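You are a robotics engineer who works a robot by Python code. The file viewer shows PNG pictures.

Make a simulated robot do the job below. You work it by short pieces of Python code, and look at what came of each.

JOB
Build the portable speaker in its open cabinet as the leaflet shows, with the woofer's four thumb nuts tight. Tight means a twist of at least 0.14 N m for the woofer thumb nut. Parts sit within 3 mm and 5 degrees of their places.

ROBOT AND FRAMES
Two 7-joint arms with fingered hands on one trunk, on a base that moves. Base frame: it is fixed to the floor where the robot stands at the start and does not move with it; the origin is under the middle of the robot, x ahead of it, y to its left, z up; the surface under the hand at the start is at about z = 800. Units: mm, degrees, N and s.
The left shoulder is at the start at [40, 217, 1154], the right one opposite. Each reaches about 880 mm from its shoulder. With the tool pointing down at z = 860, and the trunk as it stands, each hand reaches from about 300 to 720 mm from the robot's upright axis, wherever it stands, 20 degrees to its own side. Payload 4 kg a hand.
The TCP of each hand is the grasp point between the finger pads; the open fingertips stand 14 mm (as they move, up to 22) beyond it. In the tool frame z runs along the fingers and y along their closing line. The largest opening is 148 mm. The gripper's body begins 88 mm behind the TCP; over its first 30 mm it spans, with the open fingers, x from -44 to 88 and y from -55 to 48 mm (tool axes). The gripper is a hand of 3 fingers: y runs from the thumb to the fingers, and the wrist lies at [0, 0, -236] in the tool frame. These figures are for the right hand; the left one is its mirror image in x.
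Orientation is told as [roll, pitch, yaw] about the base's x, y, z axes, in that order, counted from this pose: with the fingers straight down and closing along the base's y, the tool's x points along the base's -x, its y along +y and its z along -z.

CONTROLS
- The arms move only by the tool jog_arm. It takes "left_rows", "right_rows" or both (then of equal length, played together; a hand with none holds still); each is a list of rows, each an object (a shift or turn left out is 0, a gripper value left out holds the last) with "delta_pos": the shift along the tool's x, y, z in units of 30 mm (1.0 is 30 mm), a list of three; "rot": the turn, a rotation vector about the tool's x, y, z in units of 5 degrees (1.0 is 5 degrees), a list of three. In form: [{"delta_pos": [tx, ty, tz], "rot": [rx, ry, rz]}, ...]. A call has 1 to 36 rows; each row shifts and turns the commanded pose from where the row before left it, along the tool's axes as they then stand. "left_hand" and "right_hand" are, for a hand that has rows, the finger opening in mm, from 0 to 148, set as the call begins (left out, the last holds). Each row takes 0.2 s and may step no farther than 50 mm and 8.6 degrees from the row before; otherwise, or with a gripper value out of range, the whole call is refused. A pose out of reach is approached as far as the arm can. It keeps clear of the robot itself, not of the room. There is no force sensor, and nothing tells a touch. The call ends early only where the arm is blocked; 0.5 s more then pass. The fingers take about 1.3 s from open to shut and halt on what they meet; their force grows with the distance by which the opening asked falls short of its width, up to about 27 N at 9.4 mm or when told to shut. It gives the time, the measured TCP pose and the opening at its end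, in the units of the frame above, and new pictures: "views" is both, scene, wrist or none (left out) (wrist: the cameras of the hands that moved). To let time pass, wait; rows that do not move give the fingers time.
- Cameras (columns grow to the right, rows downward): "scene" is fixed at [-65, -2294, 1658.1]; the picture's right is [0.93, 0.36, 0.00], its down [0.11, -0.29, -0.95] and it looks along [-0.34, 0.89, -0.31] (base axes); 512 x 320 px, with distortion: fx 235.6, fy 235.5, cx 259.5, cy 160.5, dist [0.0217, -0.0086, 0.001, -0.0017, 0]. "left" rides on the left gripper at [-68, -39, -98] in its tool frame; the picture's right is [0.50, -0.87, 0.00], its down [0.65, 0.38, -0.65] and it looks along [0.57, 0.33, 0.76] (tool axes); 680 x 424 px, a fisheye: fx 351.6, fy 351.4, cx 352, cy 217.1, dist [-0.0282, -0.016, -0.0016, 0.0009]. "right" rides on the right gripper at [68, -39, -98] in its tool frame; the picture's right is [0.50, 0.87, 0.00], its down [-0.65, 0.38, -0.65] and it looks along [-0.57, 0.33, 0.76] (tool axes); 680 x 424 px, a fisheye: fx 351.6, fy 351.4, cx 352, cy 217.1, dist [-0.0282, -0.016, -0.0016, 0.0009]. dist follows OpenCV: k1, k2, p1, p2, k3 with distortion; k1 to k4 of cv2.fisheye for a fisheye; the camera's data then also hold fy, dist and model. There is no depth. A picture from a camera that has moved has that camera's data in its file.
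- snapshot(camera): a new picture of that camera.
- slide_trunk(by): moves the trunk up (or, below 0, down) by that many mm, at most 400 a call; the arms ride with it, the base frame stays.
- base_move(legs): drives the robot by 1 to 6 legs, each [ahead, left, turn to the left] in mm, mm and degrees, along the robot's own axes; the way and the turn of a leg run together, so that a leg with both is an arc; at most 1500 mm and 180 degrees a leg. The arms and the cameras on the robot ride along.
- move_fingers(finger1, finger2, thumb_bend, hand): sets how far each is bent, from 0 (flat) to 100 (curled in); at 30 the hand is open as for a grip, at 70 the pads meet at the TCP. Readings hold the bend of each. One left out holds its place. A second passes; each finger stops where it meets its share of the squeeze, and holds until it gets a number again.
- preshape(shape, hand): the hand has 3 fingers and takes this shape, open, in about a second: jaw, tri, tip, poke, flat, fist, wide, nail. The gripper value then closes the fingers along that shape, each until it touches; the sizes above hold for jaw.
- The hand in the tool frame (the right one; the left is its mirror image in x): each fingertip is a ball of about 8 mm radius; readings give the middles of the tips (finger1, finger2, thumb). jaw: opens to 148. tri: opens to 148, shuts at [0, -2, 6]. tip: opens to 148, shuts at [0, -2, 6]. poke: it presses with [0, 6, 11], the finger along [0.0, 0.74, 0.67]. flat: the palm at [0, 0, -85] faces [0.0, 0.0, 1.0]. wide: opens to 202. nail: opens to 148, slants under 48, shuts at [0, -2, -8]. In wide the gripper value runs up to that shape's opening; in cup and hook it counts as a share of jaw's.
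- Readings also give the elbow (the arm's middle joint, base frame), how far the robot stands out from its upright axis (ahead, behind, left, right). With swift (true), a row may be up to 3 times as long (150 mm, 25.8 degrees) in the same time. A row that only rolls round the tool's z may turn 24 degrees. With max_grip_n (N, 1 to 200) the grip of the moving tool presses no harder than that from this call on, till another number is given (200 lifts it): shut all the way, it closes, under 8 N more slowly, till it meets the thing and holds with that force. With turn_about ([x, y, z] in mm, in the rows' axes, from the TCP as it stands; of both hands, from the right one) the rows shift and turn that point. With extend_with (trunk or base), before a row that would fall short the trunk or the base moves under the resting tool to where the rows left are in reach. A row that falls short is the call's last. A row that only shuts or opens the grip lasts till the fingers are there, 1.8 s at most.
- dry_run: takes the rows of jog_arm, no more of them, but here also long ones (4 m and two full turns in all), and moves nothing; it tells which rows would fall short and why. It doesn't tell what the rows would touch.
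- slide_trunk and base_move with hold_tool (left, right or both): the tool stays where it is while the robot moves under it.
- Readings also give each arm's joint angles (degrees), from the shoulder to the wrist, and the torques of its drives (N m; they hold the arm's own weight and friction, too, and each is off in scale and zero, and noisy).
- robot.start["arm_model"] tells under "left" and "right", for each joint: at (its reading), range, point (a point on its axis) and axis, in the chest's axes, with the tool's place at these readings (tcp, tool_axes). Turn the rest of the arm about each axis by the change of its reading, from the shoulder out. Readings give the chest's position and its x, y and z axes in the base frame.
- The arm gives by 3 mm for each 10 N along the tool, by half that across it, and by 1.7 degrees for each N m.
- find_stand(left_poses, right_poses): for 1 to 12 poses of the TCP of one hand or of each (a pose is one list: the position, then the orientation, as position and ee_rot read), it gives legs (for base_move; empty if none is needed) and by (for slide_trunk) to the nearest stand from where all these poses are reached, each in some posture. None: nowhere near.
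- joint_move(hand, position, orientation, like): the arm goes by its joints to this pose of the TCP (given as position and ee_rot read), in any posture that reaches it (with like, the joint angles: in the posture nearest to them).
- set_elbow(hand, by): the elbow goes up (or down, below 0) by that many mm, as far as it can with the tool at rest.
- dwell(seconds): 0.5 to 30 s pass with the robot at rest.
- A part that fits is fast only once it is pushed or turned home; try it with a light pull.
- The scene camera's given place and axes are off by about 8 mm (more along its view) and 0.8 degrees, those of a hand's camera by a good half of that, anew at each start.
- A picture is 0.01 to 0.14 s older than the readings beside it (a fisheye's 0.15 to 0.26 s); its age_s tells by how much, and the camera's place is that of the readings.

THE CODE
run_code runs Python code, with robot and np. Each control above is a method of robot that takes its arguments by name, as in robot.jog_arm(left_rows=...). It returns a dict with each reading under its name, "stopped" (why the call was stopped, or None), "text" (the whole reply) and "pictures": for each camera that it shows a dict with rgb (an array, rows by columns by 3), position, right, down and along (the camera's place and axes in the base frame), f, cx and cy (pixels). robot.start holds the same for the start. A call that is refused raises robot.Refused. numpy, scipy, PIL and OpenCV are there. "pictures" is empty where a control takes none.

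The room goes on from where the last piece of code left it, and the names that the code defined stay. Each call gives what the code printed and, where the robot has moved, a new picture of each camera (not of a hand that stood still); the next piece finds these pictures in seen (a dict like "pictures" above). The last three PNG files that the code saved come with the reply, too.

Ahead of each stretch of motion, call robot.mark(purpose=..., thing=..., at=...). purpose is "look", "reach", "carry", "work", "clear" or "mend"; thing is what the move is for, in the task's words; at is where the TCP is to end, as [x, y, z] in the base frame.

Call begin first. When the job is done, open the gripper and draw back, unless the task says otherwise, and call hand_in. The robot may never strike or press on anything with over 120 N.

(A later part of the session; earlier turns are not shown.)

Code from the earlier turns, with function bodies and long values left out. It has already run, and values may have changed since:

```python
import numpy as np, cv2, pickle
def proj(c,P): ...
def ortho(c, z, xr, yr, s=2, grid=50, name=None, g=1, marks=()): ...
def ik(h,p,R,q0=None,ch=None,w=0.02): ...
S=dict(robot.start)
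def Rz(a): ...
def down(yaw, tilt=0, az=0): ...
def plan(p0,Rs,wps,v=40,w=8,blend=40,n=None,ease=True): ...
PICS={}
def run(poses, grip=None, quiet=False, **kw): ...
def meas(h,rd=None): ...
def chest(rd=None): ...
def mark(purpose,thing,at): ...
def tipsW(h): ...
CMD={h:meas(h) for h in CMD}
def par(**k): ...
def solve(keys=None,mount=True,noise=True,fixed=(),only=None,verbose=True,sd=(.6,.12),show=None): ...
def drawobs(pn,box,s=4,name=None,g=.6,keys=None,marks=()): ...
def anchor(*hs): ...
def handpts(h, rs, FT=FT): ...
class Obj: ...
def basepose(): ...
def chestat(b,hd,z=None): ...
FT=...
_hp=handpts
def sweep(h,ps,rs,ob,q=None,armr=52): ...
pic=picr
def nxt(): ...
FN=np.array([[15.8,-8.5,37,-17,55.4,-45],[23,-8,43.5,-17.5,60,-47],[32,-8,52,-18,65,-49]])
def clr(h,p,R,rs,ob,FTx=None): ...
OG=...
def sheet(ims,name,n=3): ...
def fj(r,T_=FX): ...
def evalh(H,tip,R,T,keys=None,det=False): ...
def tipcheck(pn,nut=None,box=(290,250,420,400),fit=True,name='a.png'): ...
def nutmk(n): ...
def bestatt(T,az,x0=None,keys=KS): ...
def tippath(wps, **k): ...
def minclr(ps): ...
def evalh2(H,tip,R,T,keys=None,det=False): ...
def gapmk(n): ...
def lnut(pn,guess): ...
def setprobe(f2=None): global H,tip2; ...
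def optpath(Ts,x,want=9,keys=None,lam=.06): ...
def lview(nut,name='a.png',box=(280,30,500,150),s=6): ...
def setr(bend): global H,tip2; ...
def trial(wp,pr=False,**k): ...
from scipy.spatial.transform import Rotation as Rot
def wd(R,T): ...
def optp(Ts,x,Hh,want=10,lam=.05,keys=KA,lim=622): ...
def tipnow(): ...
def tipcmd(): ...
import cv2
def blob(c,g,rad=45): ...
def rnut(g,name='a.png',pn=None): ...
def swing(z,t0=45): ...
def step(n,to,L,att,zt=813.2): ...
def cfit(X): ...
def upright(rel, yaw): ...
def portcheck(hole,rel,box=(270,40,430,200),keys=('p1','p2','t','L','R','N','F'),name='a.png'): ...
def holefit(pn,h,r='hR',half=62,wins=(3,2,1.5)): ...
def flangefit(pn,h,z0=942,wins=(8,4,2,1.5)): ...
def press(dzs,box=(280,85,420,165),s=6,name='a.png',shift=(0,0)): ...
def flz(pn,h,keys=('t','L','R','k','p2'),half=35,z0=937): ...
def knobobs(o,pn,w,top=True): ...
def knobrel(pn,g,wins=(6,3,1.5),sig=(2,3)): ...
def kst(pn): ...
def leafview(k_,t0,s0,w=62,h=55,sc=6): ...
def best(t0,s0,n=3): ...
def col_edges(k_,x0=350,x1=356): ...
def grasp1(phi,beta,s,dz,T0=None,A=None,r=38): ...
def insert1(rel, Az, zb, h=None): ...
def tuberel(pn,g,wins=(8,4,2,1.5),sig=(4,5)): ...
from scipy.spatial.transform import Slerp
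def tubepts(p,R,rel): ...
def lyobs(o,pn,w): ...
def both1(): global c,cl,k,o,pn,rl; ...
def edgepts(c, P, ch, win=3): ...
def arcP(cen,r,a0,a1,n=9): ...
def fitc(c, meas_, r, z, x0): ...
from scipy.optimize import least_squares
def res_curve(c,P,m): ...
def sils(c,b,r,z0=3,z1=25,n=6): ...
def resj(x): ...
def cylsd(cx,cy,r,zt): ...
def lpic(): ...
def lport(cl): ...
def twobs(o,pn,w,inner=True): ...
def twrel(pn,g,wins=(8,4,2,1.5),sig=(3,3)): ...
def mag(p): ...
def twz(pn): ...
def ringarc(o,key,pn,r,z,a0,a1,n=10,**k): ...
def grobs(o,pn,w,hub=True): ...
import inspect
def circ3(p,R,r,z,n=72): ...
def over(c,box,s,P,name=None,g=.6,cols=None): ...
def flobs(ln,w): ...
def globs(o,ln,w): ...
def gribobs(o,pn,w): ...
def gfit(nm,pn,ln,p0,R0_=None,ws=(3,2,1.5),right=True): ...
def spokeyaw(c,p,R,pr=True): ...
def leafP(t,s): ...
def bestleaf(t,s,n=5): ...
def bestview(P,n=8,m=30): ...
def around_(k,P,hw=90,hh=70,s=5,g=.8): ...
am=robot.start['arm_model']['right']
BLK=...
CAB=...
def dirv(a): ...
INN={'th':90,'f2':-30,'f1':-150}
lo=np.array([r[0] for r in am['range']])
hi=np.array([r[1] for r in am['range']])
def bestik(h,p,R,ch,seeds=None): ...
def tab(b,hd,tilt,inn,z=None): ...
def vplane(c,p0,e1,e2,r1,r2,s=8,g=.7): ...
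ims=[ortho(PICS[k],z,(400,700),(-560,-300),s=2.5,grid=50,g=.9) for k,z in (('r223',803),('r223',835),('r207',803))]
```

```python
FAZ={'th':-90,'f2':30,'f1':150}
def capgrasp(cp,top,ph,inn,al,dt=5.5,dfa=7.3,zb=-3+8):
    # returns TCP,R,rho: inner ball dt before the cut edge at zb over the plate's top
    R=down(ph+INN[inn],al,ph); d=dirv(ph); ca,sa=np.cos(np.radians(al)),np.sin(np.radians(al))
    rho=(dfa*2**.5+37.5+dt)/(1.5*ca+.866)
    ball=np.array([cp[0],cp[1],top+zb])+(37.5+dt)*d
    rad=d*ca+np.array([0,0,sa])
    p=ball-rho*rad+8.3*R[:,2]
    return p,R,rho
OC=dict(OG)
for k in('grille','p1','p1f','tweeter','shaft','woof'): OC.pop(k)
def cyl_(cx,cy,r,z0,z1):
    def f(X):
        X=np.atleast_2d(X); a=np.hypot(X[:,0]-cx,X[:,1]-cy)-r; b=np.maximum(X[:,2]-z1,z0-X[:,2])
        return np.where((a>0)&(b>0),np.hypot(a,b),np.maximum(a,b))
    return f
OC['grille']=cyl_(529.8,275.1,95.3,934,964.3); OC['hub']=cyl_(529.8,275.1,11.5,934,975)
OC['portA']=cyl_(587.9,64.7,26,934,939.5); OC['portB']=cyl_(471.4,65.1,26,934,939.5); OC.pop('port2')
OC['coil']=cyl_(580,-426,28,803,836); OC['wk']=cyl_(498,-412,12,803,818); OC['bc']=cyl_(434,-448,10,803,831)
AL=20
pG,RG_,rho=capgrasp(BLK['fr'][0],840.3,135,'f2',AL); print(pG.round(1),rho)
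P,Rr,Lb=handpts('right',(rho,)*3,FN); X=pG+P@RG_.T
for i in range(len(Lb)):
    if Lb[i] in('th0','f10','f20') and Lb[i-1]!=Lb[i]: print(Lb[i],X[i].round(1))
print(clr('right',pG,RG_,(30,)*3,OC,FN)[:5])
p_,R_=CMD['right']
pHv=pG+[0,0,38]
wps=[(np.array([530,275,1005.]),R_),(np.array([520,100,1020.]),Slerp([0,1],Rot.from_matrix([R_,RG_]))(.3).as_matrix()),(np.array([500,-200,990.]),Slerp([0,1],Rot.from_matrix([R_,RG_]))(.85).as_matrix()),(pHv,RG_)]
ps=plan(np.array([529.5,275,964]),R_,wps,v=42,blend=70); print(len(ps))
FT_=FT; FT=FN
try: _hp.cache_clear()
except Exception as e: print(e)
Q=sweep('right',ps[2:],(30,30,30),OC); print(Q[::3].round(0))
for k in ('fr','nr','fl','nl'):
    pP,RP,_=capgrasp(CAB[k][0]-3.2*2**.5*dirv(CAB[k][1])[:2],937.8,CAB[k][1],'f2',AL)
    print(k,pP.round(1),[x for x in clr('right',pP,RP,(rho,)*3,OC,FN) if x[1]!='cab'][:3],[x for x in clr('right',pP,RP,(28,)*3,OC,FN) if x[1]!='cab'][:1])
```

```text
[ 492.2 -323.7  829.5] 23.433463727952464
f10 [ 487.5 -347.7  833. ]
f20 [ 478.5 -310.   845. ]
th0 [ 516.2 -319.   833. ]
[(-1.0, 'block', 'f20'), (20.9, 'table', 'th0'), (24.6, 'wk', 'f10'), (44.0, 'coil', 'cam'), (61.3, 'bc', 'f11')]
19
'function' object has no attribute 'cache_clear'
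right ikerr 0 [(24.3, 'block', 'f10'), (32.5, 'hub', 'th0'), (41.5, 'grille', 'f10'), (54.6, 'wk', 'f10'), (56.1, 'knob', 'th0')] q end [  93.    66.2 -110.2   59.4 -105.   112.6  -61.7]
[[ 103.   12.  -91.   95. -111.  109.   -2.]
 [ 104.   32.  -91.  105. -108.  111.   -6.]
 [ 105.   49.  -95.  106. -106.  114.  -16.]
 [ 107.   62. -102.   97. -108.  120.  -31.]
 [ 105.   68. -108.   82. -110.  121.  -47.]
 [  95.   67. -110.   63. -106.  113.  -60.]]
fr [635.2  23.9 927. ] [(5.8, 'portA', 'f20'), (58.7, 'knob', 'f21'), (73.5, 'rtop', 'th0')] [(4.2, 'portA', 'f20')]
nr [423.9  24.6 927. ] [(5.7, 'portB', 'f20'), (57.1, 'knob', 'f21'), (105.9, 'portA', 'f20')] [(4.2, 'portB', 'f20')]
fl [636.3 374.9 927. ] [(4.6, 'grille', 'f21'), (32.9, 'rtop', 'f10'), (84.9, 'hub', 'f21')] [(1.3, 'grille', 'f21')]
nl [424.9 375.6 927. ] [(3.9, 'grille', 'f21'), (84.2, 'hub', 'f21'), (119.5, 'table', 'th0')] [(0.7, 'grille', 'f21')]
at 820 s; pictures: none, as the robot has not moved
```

```python
mark('clear','grille',[530,275,1005])
p_,R_=CMD['right']
t1=np.array([p_[0],p_[1],961.])
r=run({'right':[(p_+(t1-p_)*s,R_) for s in (.5,1,1)]},quiet=True); print(meas('right')[0].round(1))
r=run({'right':[(t1,R_),(t1+[0,0,1],R_),(t1+[0,0,2],R_)]},{'right':46},quiet=True,max_grip_n=200); print(meas('right')[0].round(1),S['right_fingertips'],S['right_grip_width'])
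pn=nxt(); c=pic('right',pn); ln,cl=lpic(); pt,Rt=meas('right')
o13=gfit('grd',pn,ln,np.array([529.5,275,964.3]))
p,R=o13.pose()
ortho(c,p[2],(p[0]-100,p[0]+100),(p[1]-100,p[1]+100),s=5,grid=20,name='g_c1.png',g=.55,marks=[p+np.array([rr*np.cos(k*np.pi/4),rr*np.sin(k*np.pi/4),0]) for k in range(8) for rr in (30,60,90)]); print(pn,ln)
```

```text
[529.5 275.1 963.1]
[531.4 275.2 965.3] [[26.2, 16.3, -8.9], [-26.9, 15.9, -8.3], [0.0, -31.0, -7.9]] 47.3
grd_rx=0.1(0.1) grd_ry=0.2(0.1) grd_rz=-0.2(1.1) grd_x=530.1(0.1) grd_y=276.1(0.1) grd_z=964.8(0.1)

rms 0.53 bad: [(('grd:lf1', 'l92'), 0.9)]
[530.14 276.11 964.79] normal tilt [ 0.18 -0.14] ring bottom centre [530.05 276.19 935.79]
r232 l92
at 823 s; pictures: scene, right, g_c1.png
```

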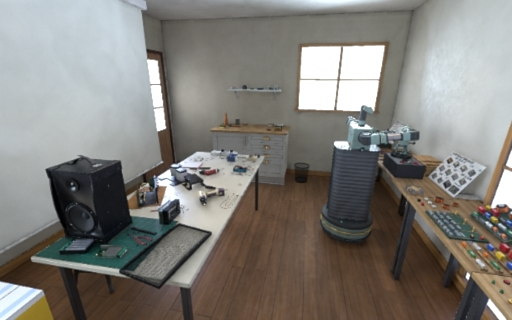

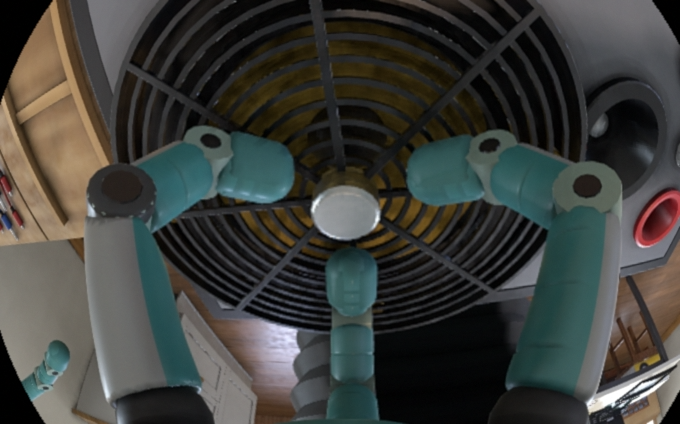

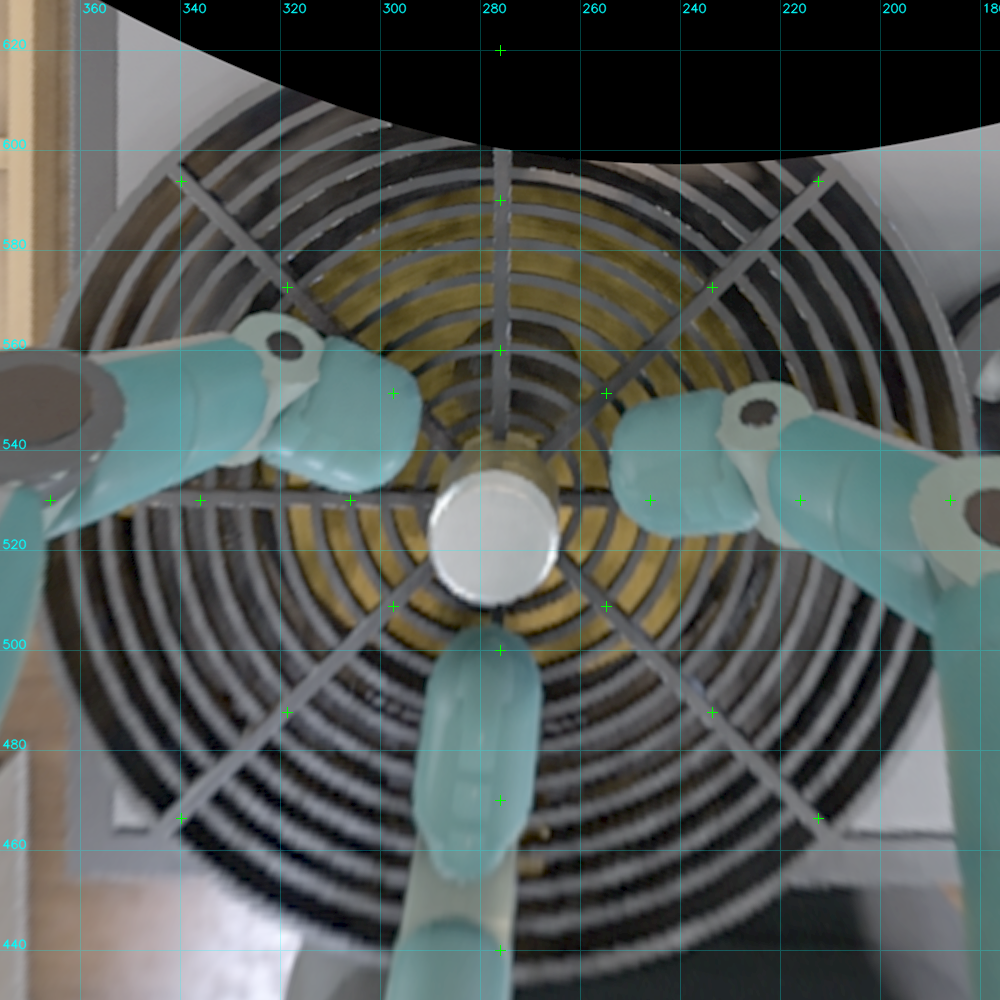

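```python
anchor('right'); p_,R_=CMD['right']
SL=Slerp([0,1],Rot.from_matrix([R_,RG_]))
mark('reach','corner cap',pG)
wps=[(np.array([531,272,1005.]),R_),(np.array([520,100,1020.]),SL(.3).as_matrix()),(np.array([500,-200,990.]),SL(.85).as_matrix()),(pG+[0,0,32],RG_)]
ps=plan(p_,R_,wps,v=42,blend=60); print(len(ps),np.array([p for p,_ in ps[:5]]).round(0))
r=run({'right':ps},quiet=True); print(r['stopped'],meas('right')[0].round(1),S['right_joint angles'])
pn=nxt(); c=pic('right',pn); kC0=pn
CAPV=np.array([[0,0,0],[36.5,0,0],[36.5,16.5,0],[16.5,36.5,0],[0,36.5,0.]])
def capwire(p,R,n=10):
    E=[(CAPV[i],CAPV[(i+1)%5]) for i in range(5)]+[(CAPV[0]+[0,0,-24.3],CAPV[1]+[0,0,-24.3]),(CAPV[0]+[0,0,-24.3],CAPV[4]+[0,0,-24.3])]+[(CAPV[i],CAPV[i]+[0,0,-24.3]) for i in(0,1,4)]
    return np.vstack([p+np.linspace(a,b,n)@R.T for a,b in E])
W4=[capwire(np.array([*BLK[k][0],840.3]),Rz(BLK[k][1]-45)) for k in BLK]
over(c,(140,20,560,330),3.6,W4,'cap_a1.png',g=.8); print(pn)
```

```text
19 [[ 531.  274.  979.]
 [ 531.  267.  996.]
 [ 529.  233. 1008.]
 [ 526.  187. 1012.]
 [ 523.  147. 1016.]]
None [ 495.7 -324.5  862.1] [92.8, 67.1, -109.3, 61.4, -105.5, 111.9, -60.3]
r233
at 828 s; pictures: scene, right, cap_a1.png
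```

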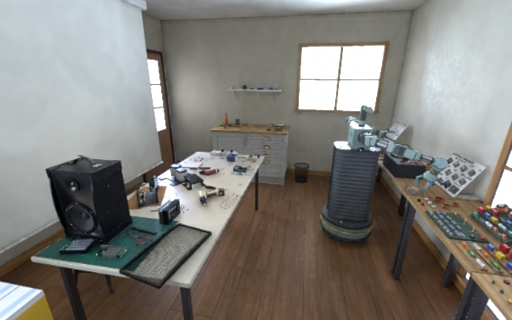

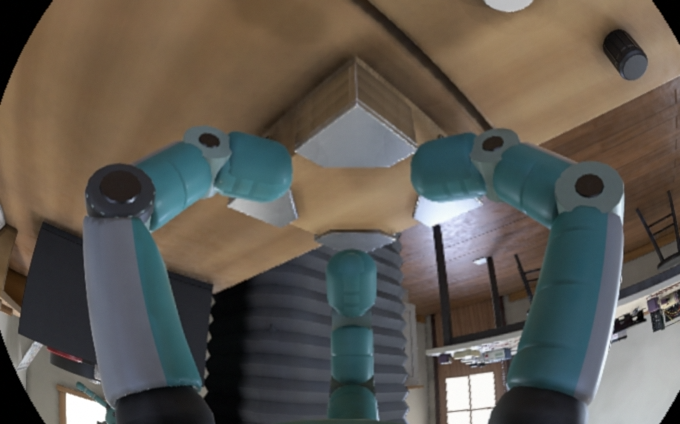

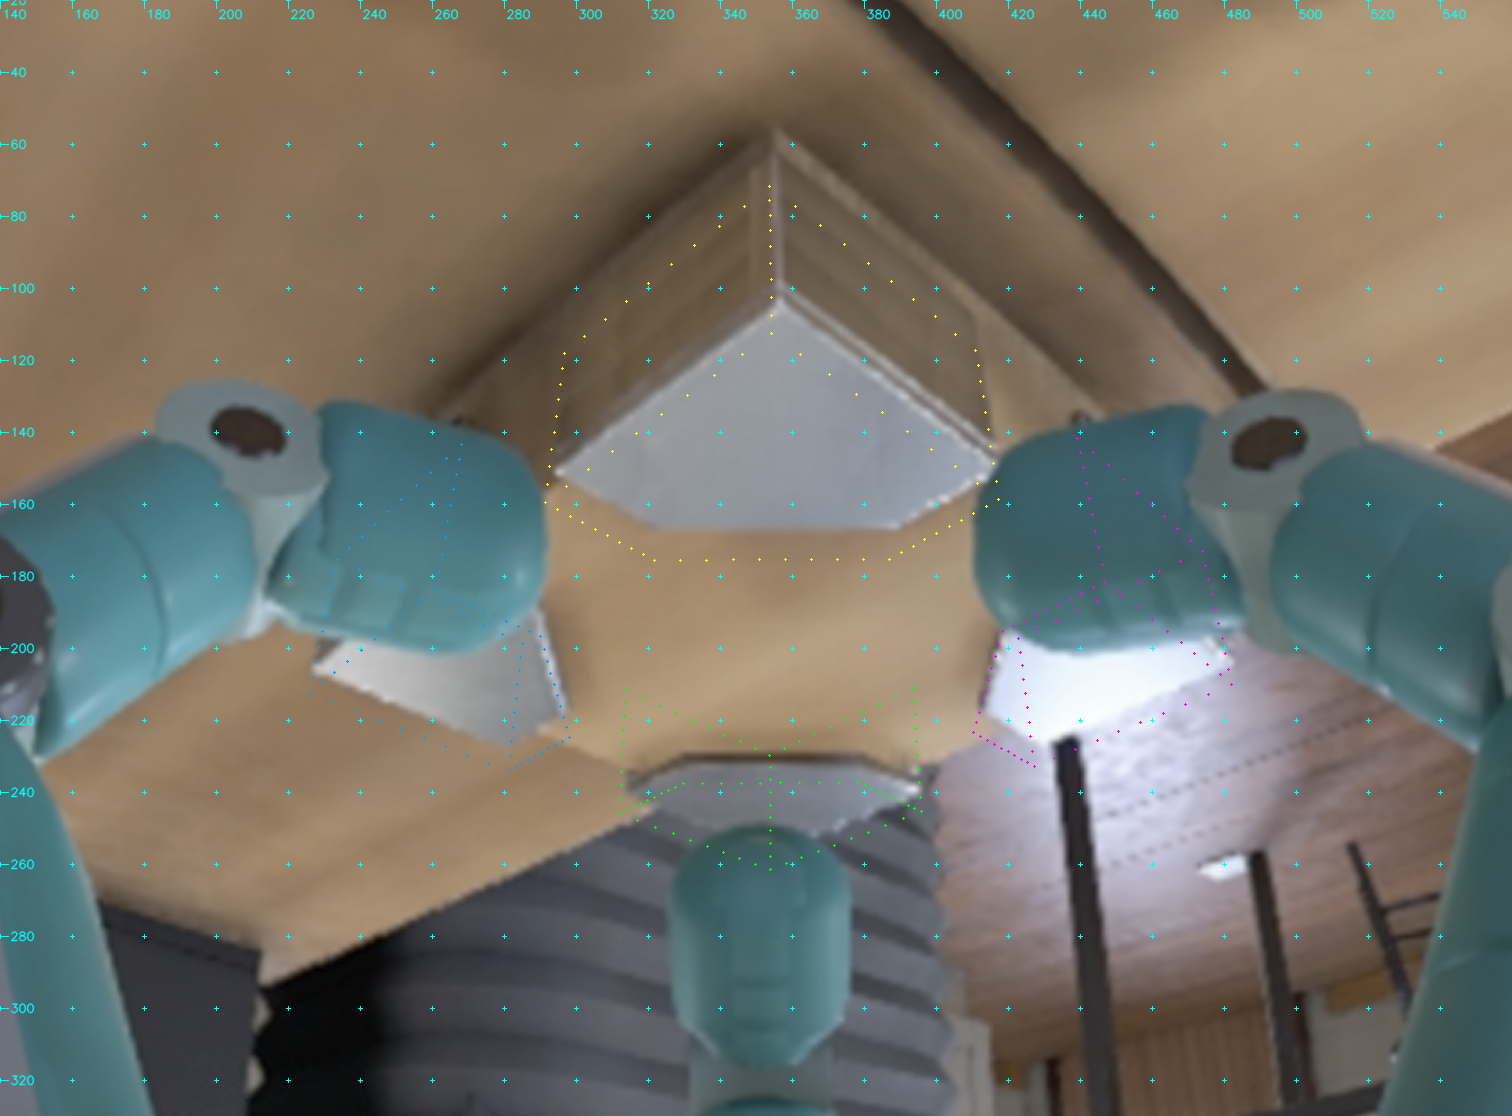

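```python
par(cA=(36.5,.7),cB=(16.5,1.),cD=(24.3,1.))
def capE(P,k):
    a,b,d=P['cA'],P['cB'],P['cD']
    V=np.array([[0,0,0],[a,0,0],[a,b,0],[b,a,0],[0,a,0.]]); dz=np.array([0,0,-d])
    return {'A':(V[0],V[1]),'a':(V[1],V[2]),'d':(V[2],V[3]),'b':(V[3],V[4]),'B':(V[4],V[0]),'Ab':(V[0]+dz,V[1]+dz),'Bb':(V[0]+dz,V[4]+dz),'Ae':(V[1]+[0,0,-4],V[1]+dz),'Be':(V[4]+[0,0,-4],V[4]+dz)}[k]
def capobs(o,pn,keys,w,thr=2,rng={},**kw):
    for k in keys:
        s0,s1=rng.get(k,(.1,.9)); n=8 if k in'AB d' else 5
        s=np.linspace(s0,s1,n)[:,None]
        o.edge(k,pn,lambda P,k=k,s=s:(lambda e:e[0]+(e[1]-e[0])*s)(capE(P,k)),win=w,thr=thr,**kw)
def pnp(c,uv,X,p0,R0_,sr=1.,sz=None):
    def f(x):
        R=Rot.from_rotvec(np.radians(x[3:])).as_matrix()@R0_
        return np.r_[(np.array(proj(c,p0+x[:3]+X@R.T)).reshape(-1,2)-uv).ravel()/.6,x[3:5]/sr,x[5]/5, 0 if sz is None else x[2]/sz]
    s=least_squares(f,np.zeros(6)); x=s.x
    return p0+x[:3],Rot.from_rotvec(np.radians(x[3:])).as_matrix()@R0_,np.sqrt((s.fun[:-4]**2).mean())*.6
p0=np.array([*BLK['fr'][0],840.3]); R90=Rz(90)
print(np.array(proj(c,p0+CAPV@R90.T)).round(1))
uv=np.array([[356,104],[294.5,151],[323,167.5],[389,166.5],[416,151]])
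p1,R1_,e=pnp(c,uv,CAPV,p0,R90,.5); print(p1.round(1),e)
oc=Obj('cfr',p1,R90,sig=(4,1.0))
for w in (2.5,1.5):
    capobs(oc,pn,['A','a','d','b','B'],w)
    solve(keys=lambda k:k[0].startswith('cfr:'),mount=False,noise=False,only=lambda n:n.startswith('cfr_'),verbose=w==1.5)
print(oc.pose()[0])
p,R=oc.pose()
ims=[]
for k in ('r219','r222','r207','r223'):
    uvc=np.array(proj(PICS[k],p[None]+[[-18,18,0]])).reshape(2); x0,y0=int(uvc[0]-45),int(uvc[1]-45)
    ims.append(over(PICS[k],(x0,y0,x0+90,y0+80),6,[capwire(p,R)],g=.8))
sheet(ims,'cap_a2.png',2)
drawobs(pn,(280,50,430,180),8,'cap_a3.png',keys=lambda k:k[0].startswith('cfr:'))
```

```text
[[353.9 112.3]
 [291.  159.2]
 [321.4 175.3]
 [386.7 174.8]
 [416.9 158.3]]
[ 507.8 -340.4  835.2] 0.6849606233688103
cfr_rx=-0.3(0.4) cfr_ry=-0.4(0.4) cfr_rz=-0.1(0.4) cfr_x=509.3(0.4) cfr_y=-342.2(0.4) cfr_z=837.4(0.7)

rms 0.13 bad: []
[ 509.29209988 -342.24180003  837.37965997]
at 828 s; pictures: cap_a2.png, cap_a3.png
```

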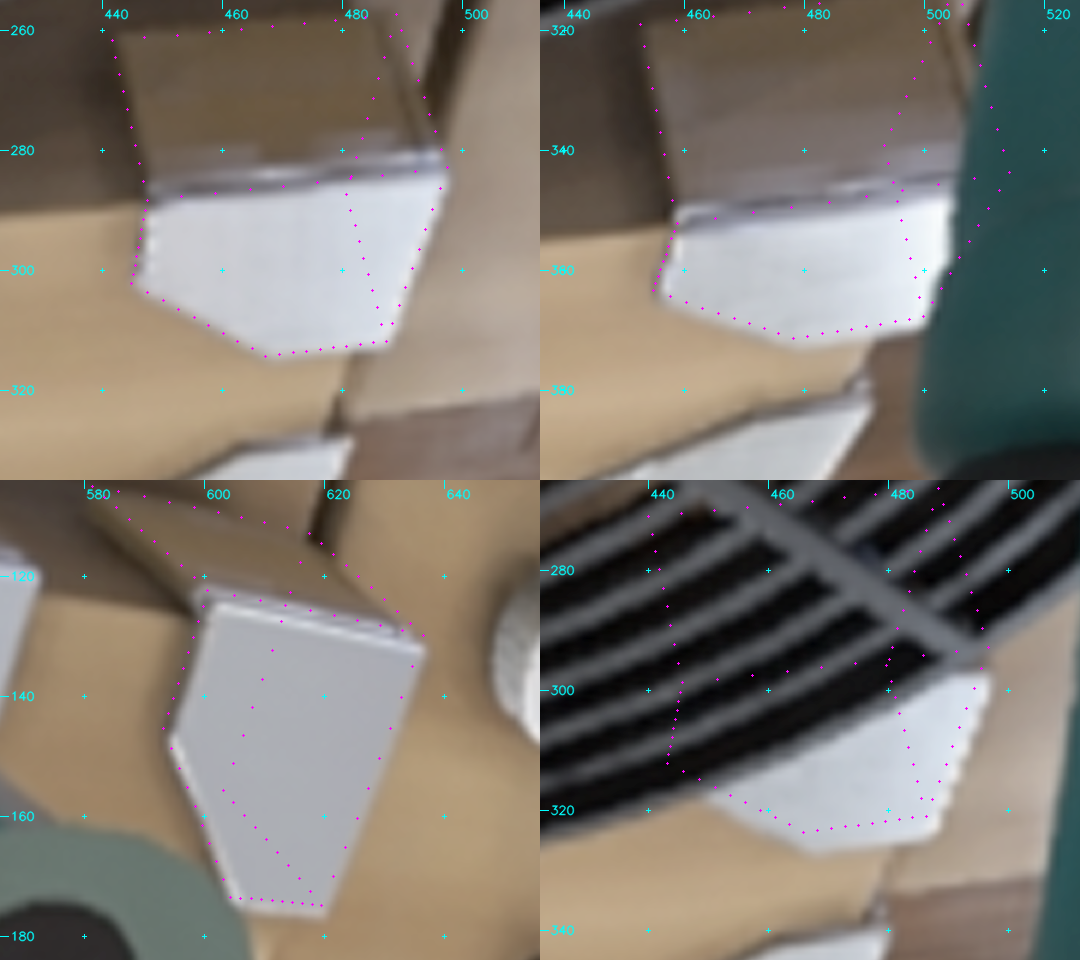

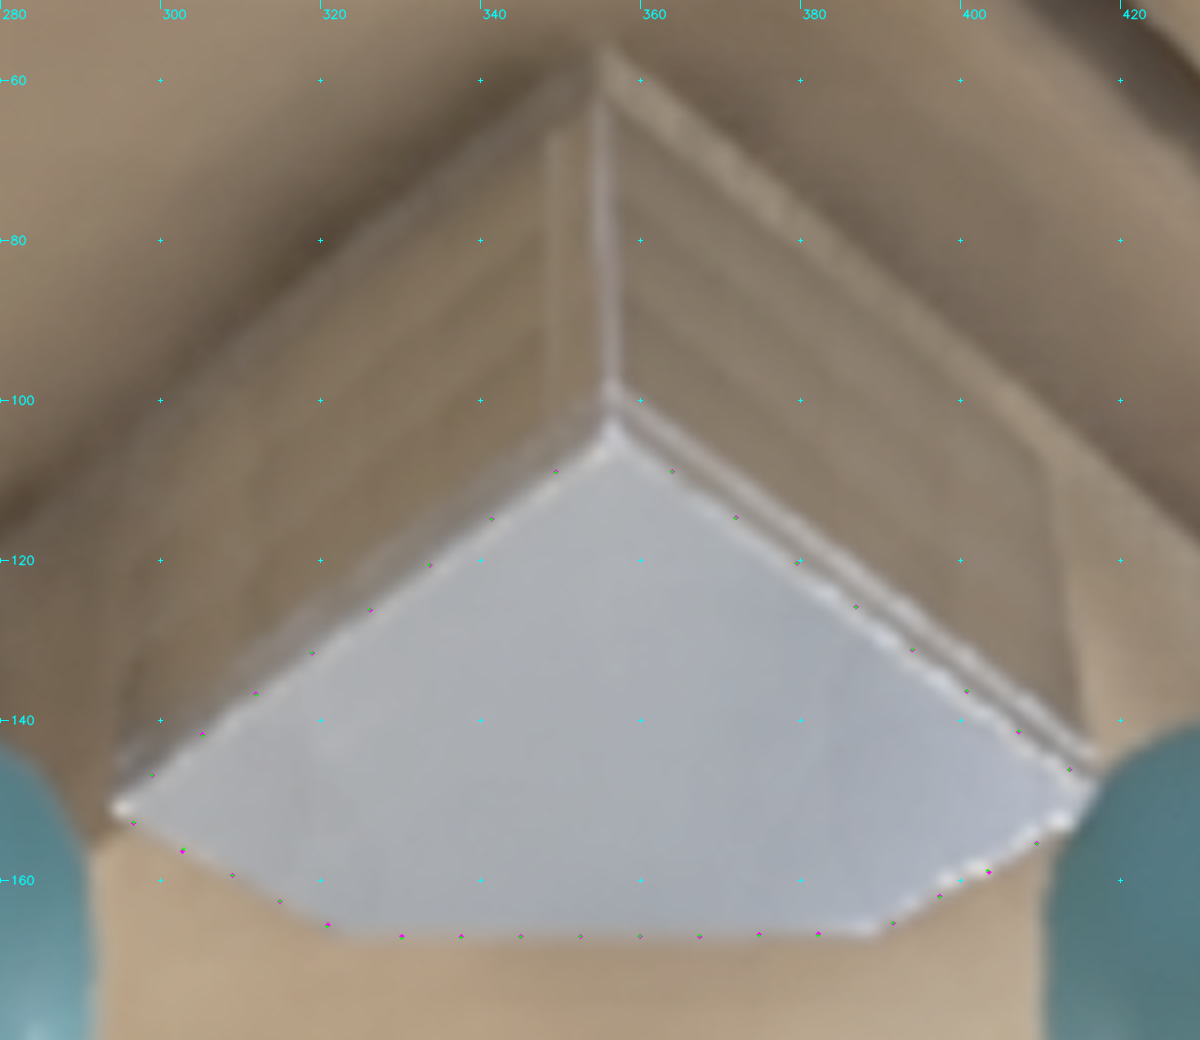

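```python
pG,RG_,rho=capgrasp(np.array([509.3,-342.2]),837.4,135,'f2',AL); print(pG.round(1))
p_,R_=CMD['right']; t1=pG+[-1.0,0.3,6]
ps=[(p_+(t1-p_)*[min(1,2*s),min(1,2*s),s],RG_) for s in (.3,.6,.85,1,1)]
r=run({'right':ps},quiet=True); print(r['stopped'],meas('right')[0].round(1),Rot.from_matrix(meas('right')[1]@RG_.T).as_rotvec(degrees=True).round(2))
pn=nxt(); c=pic('right',pn); kC1=pn
p,R=oc.pose()
over(c,(240,100,470,300),6.5,[capwire(p,R)],'cap_a4.png',g=.8); print(pn,tipsW('right').round(1))
```

```text
[ 492.5 -325.4  826.6]
None [ 491.9 -324.3  834.1] [-0.24  0.03  0.19]
r234 [[ 484.6 -355.3  837.6]
 [ 472.9 -305.7  852.5]
 [ 523.1 -317.4  836.2]]
at 829 s; pictures: scene, right, cap_a4.png
```

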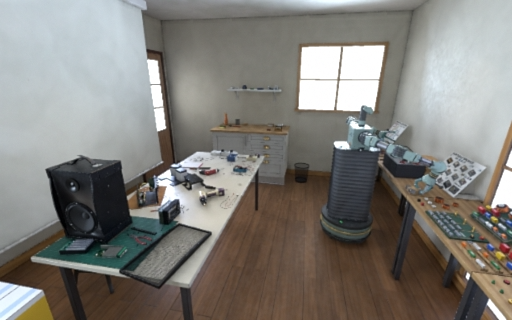

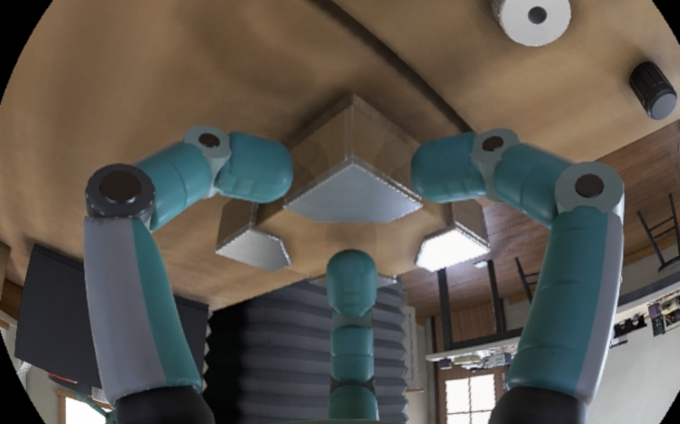

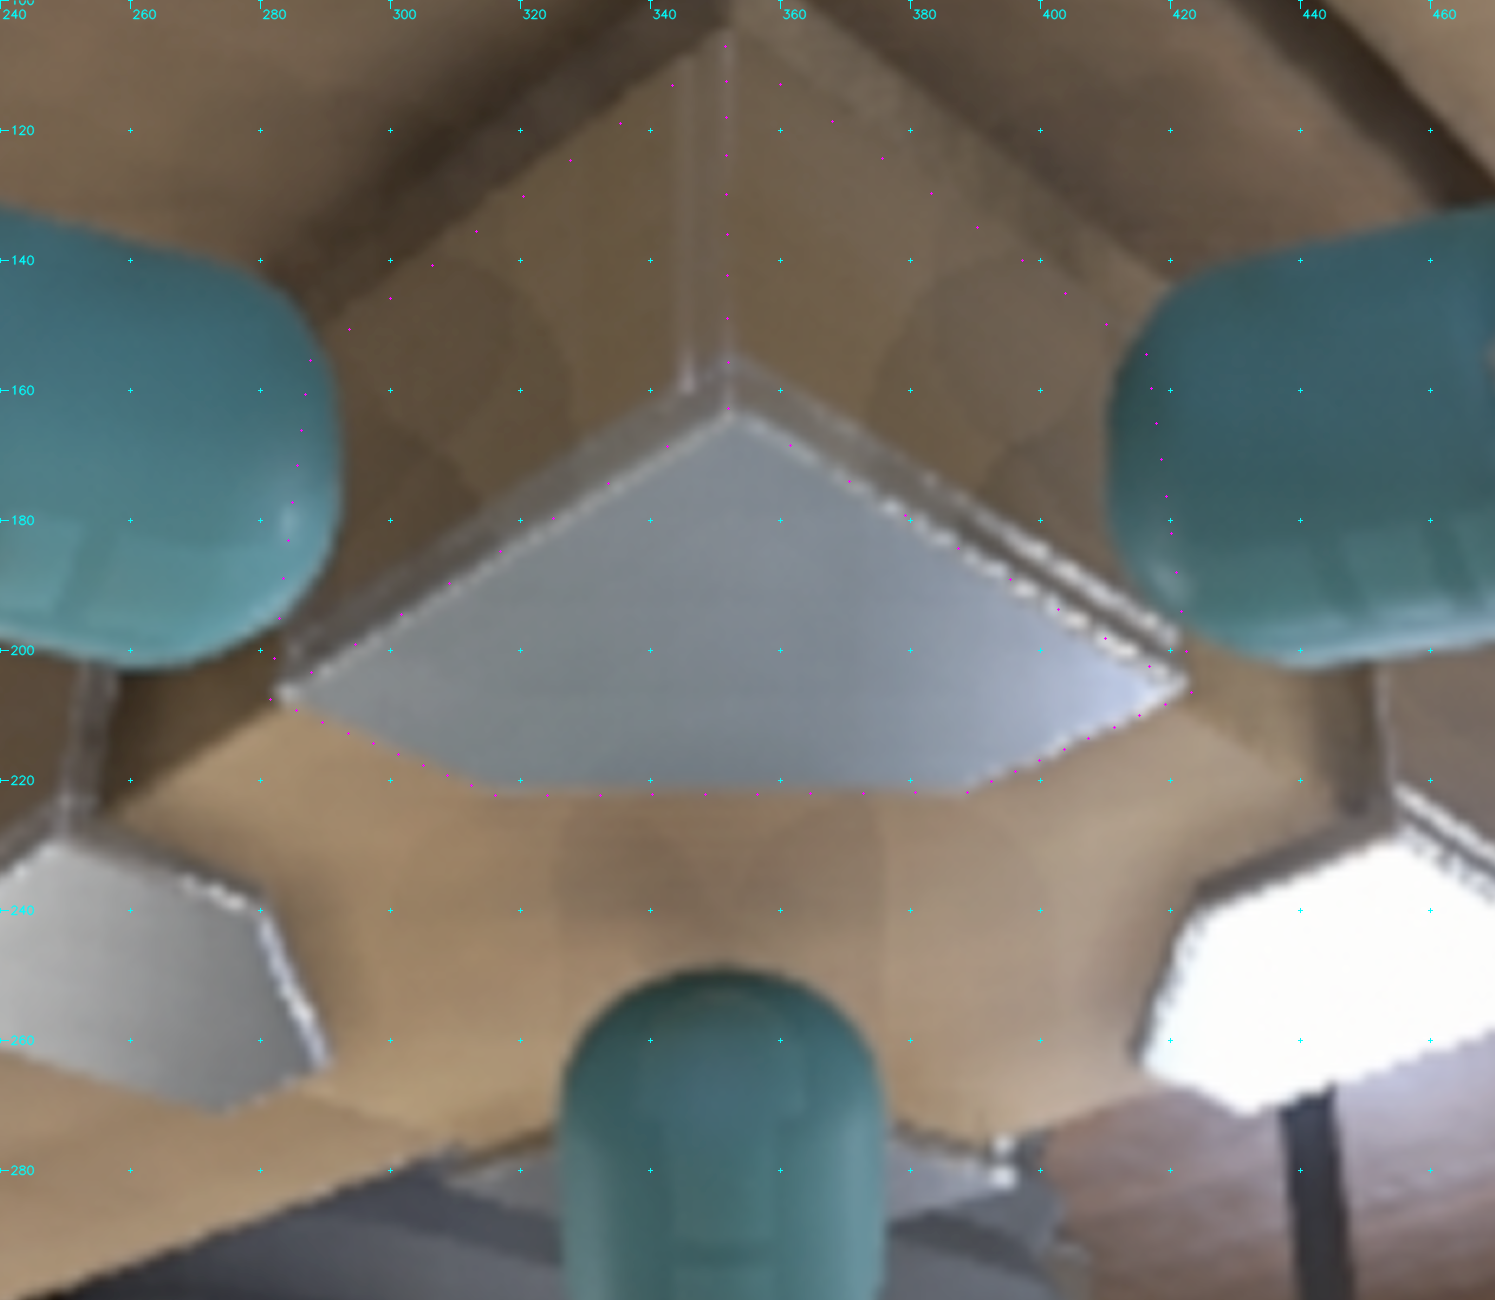

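```python
for w in (2,1.3):
    capobs(oc,kC0,['A','a','d','b','B'],w); capobs(oc,kC1,['A','a','d','b','B'],w)
    solve(keys=lambda k:k[0].startswith('cfr:'),mount=False,noise=[kC0],only=lambda n:n.startswith('cfr_') or n in('cA','cB'),verbose=w==1.3)
p,R=oc.pose(); print(p)
def ballc(c,x,r=8,n=24):
    d=x-c['position']; L=np.linalg.norm(d); d/=L; e1=np.cross(d,[0,0,1]); e1/=np.linalg.norm(e1); e2=np.cross(d,e1)
    a=np.linspace(0,2*np.pi,n,endpoint=False); return x+r*L/np.sqrt(L*L-r*r)*(np.cos(a)[:,None]*e1+np.sin(a)[:,None]*e2)
T_=tipsW('right')
over(c,(220,110,490,330),5.5,[capwire(p,R)]+[ballc(c,x) for x in T_],'cap_a5.png',g=.8)
```

```text
cA=36.7(0.5) cB=16.4(0.3) cfr_rx=-0.2(0.3) cfr_ry=-0.3(0.3) cfr_rz=-0.1(0.3) cfr_x=508.8(0.9) cfr_y=-342.4(0.9) cfr_z=837.0(1.0)
r233 [-0.19 -0.45  0.12  0.01  0.    0.01]; 
rms 0.14 bad: []
[ 508.8348012  -342.43772856  837.04892129]
at 829 s; pictures: cap_a5.png
```

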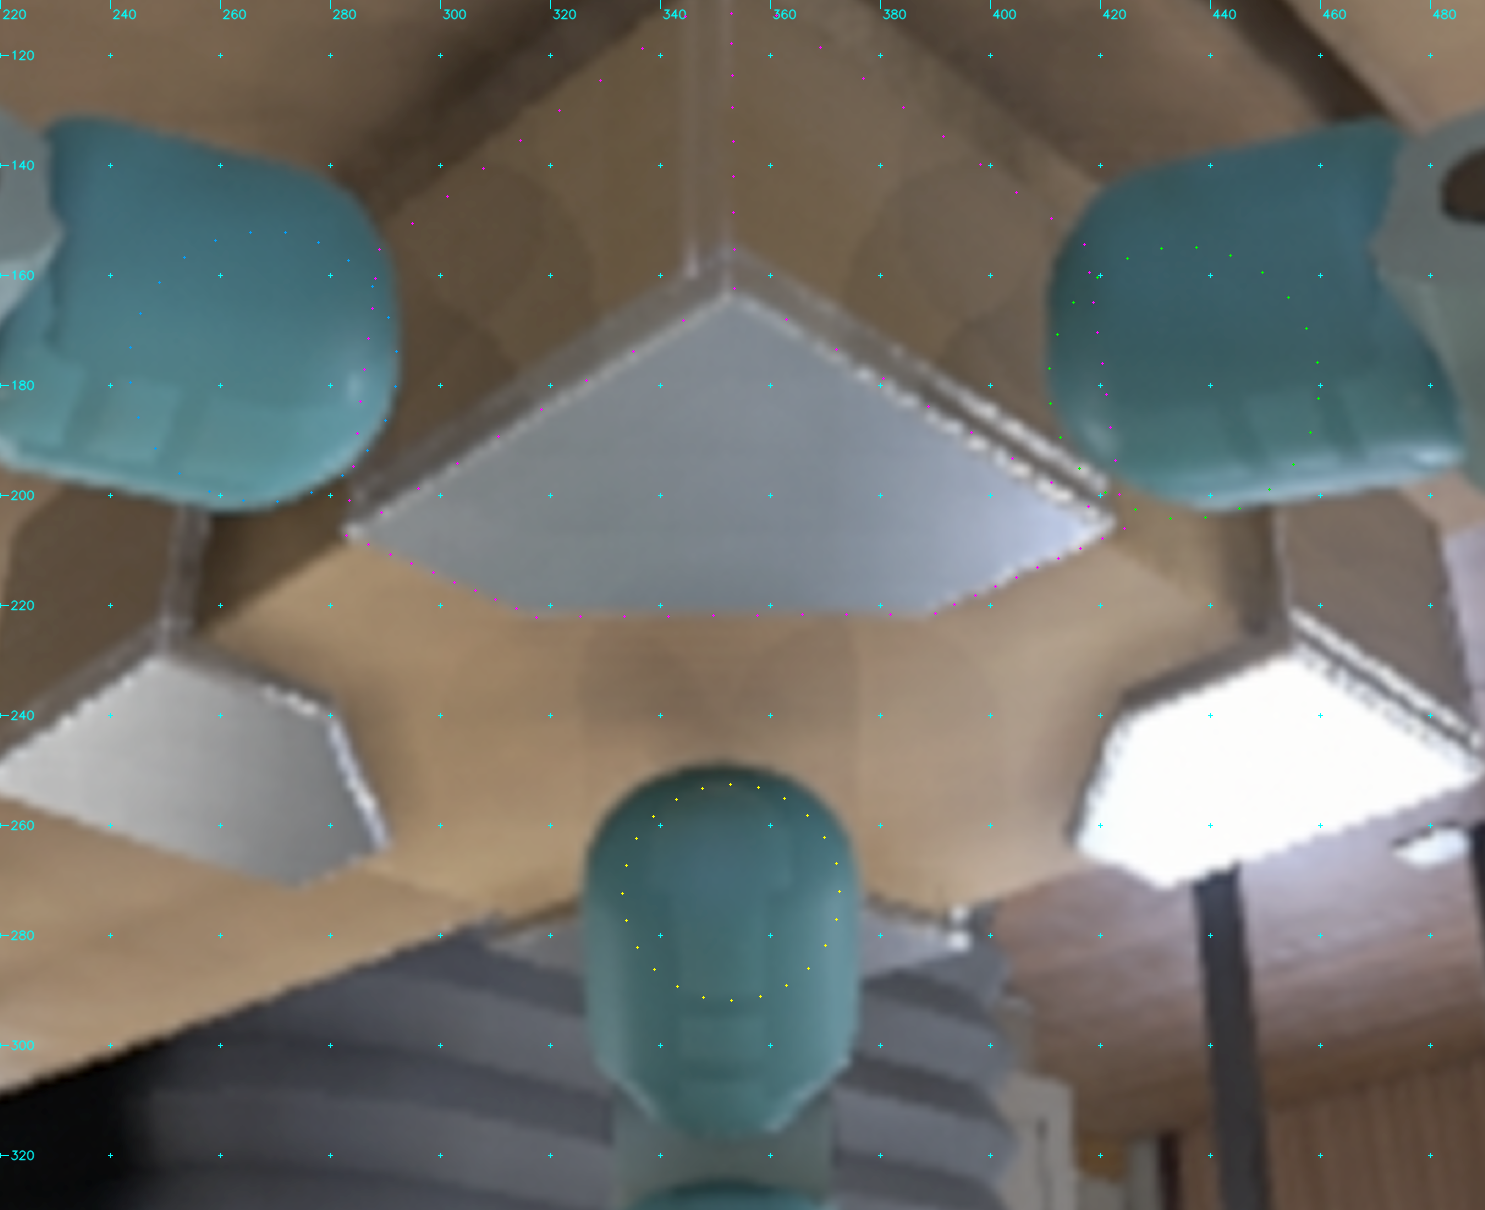

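```python
pG,RG_,rho=capgrasp(p[:2],p[2],135,'f2',AL); m=meas('right')[0]; print(pG.round(1),m.round(1))
p_,R_=CMD['right']; t1=p_+(pG-m)*[.7,.7,1]
r=run({'right':[(p_+(t1-p_)*s,R_) for s in (.5,1,1)]},quiet=True); print(r['stopped'],meas('right')[0].round(1),tipsW('right').round(1))
pn=nxt(); c=pic('right',pn); im1=over(c,(240,120,470,320),3.8,[capwire(p,R)],g=.8)
m=meas('right')[0]
if np.abs(m-pG).max()<1.8:
    r=run({'right':[(t1,R_)]},{'right':0},quiet=True,max_grip_n=8); print(r['stopped'],meas('right')[0].round(1),S['right_fingertips'],S['right_grip_width'],tipsW('right').round(1))
pn=nxt(); c=pic('right',pn); im2=over(c,(240,120,470,320),3.8,[capwire(p,R)],g=.8)
sheet([im1,im2],'cap_a6.png',2); print(pn)
```

```text
[ 492.  -325.6  826.2] [ 491.9 -324.3  834.1]
None [ 492.8 -325.4  826.1] [[ 485.5 -356.5  829.6]
 [ 474.7 -306.7  844.7]
 [ 524.  -318.6  828.2]]
None [ 492.  -326.8  826.9] [[18.4, 12.5, -8.6], [-20.8, 12.3, -11.1], [0.7, -23.8, -8.9]] 33.8 [[ 486.4 -349.5  831.7]
 [ 478.4 -313.6  845.6]
 [ 516.8 -322.9  831. ]]
r236
at 831 s; pictures: scene, right, cap_a6.png
```

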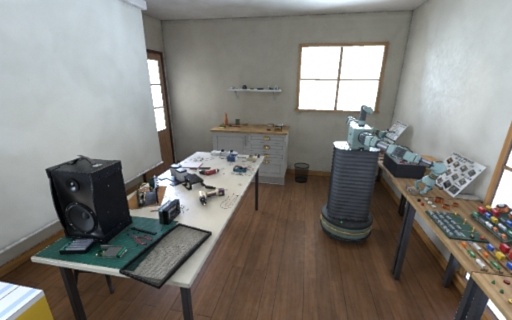

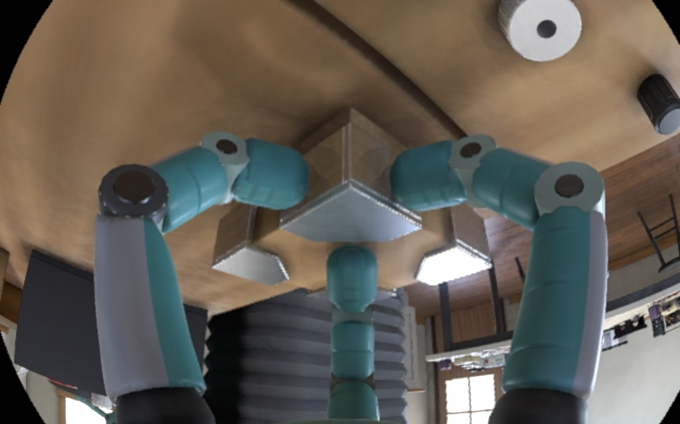

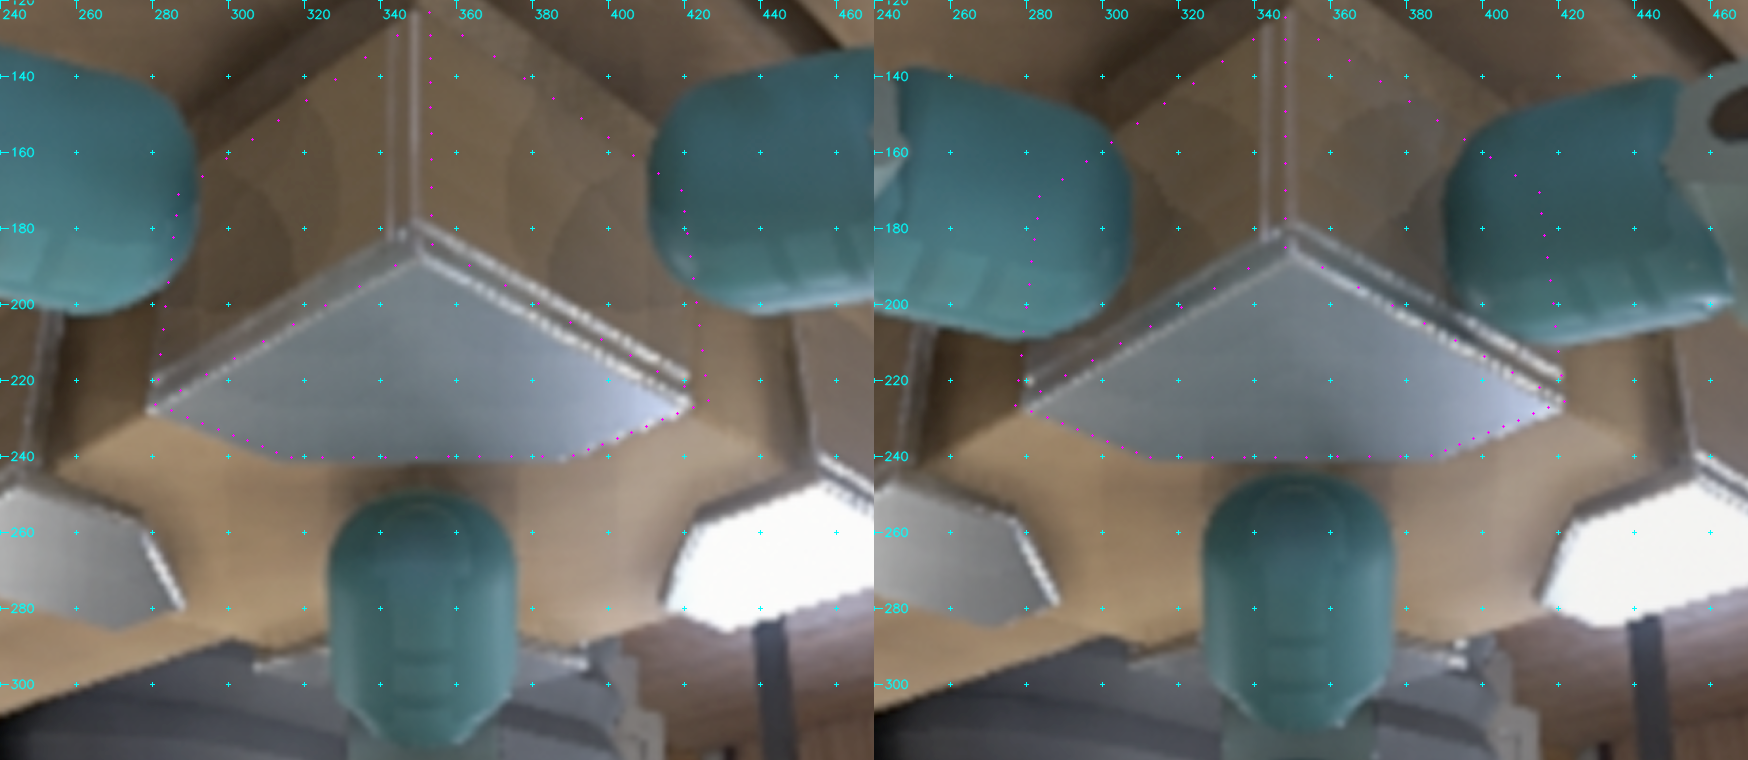

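```python
p_,R_=CMD['right']; t1=p_+[0,0,2.0]
r=run({'right':[(t1,R_),(t1,R_),(t1,R_)]},{'right':0},quiet=True,max_grip_n=12); print(r['stopped'],meas('right')[0].round(1),S['right_fingertips'],S['right_grip_width'],tipsW('right').round(1))
pn=nxt(); c=pic('right',pn)
over(c,(240,120,470,320),6,[capwire(p,R)],g=.8,name='cap_a7.png'); print(pn)
```

```text
None [ 492.5 -327.5  826.9] [[19.0, 11.3, -7.5], [-20.1, 10.7, -9.6], [0.0, -24.4, -8.8]] 30.9 [[ 487.9 -350.1  830.4]
 [ 480.2 -314.1  843.7]
 [ 517.6 -322.8  831. ]]
r237
at 832 s; pictures: scene, right, cap_a7.png
```

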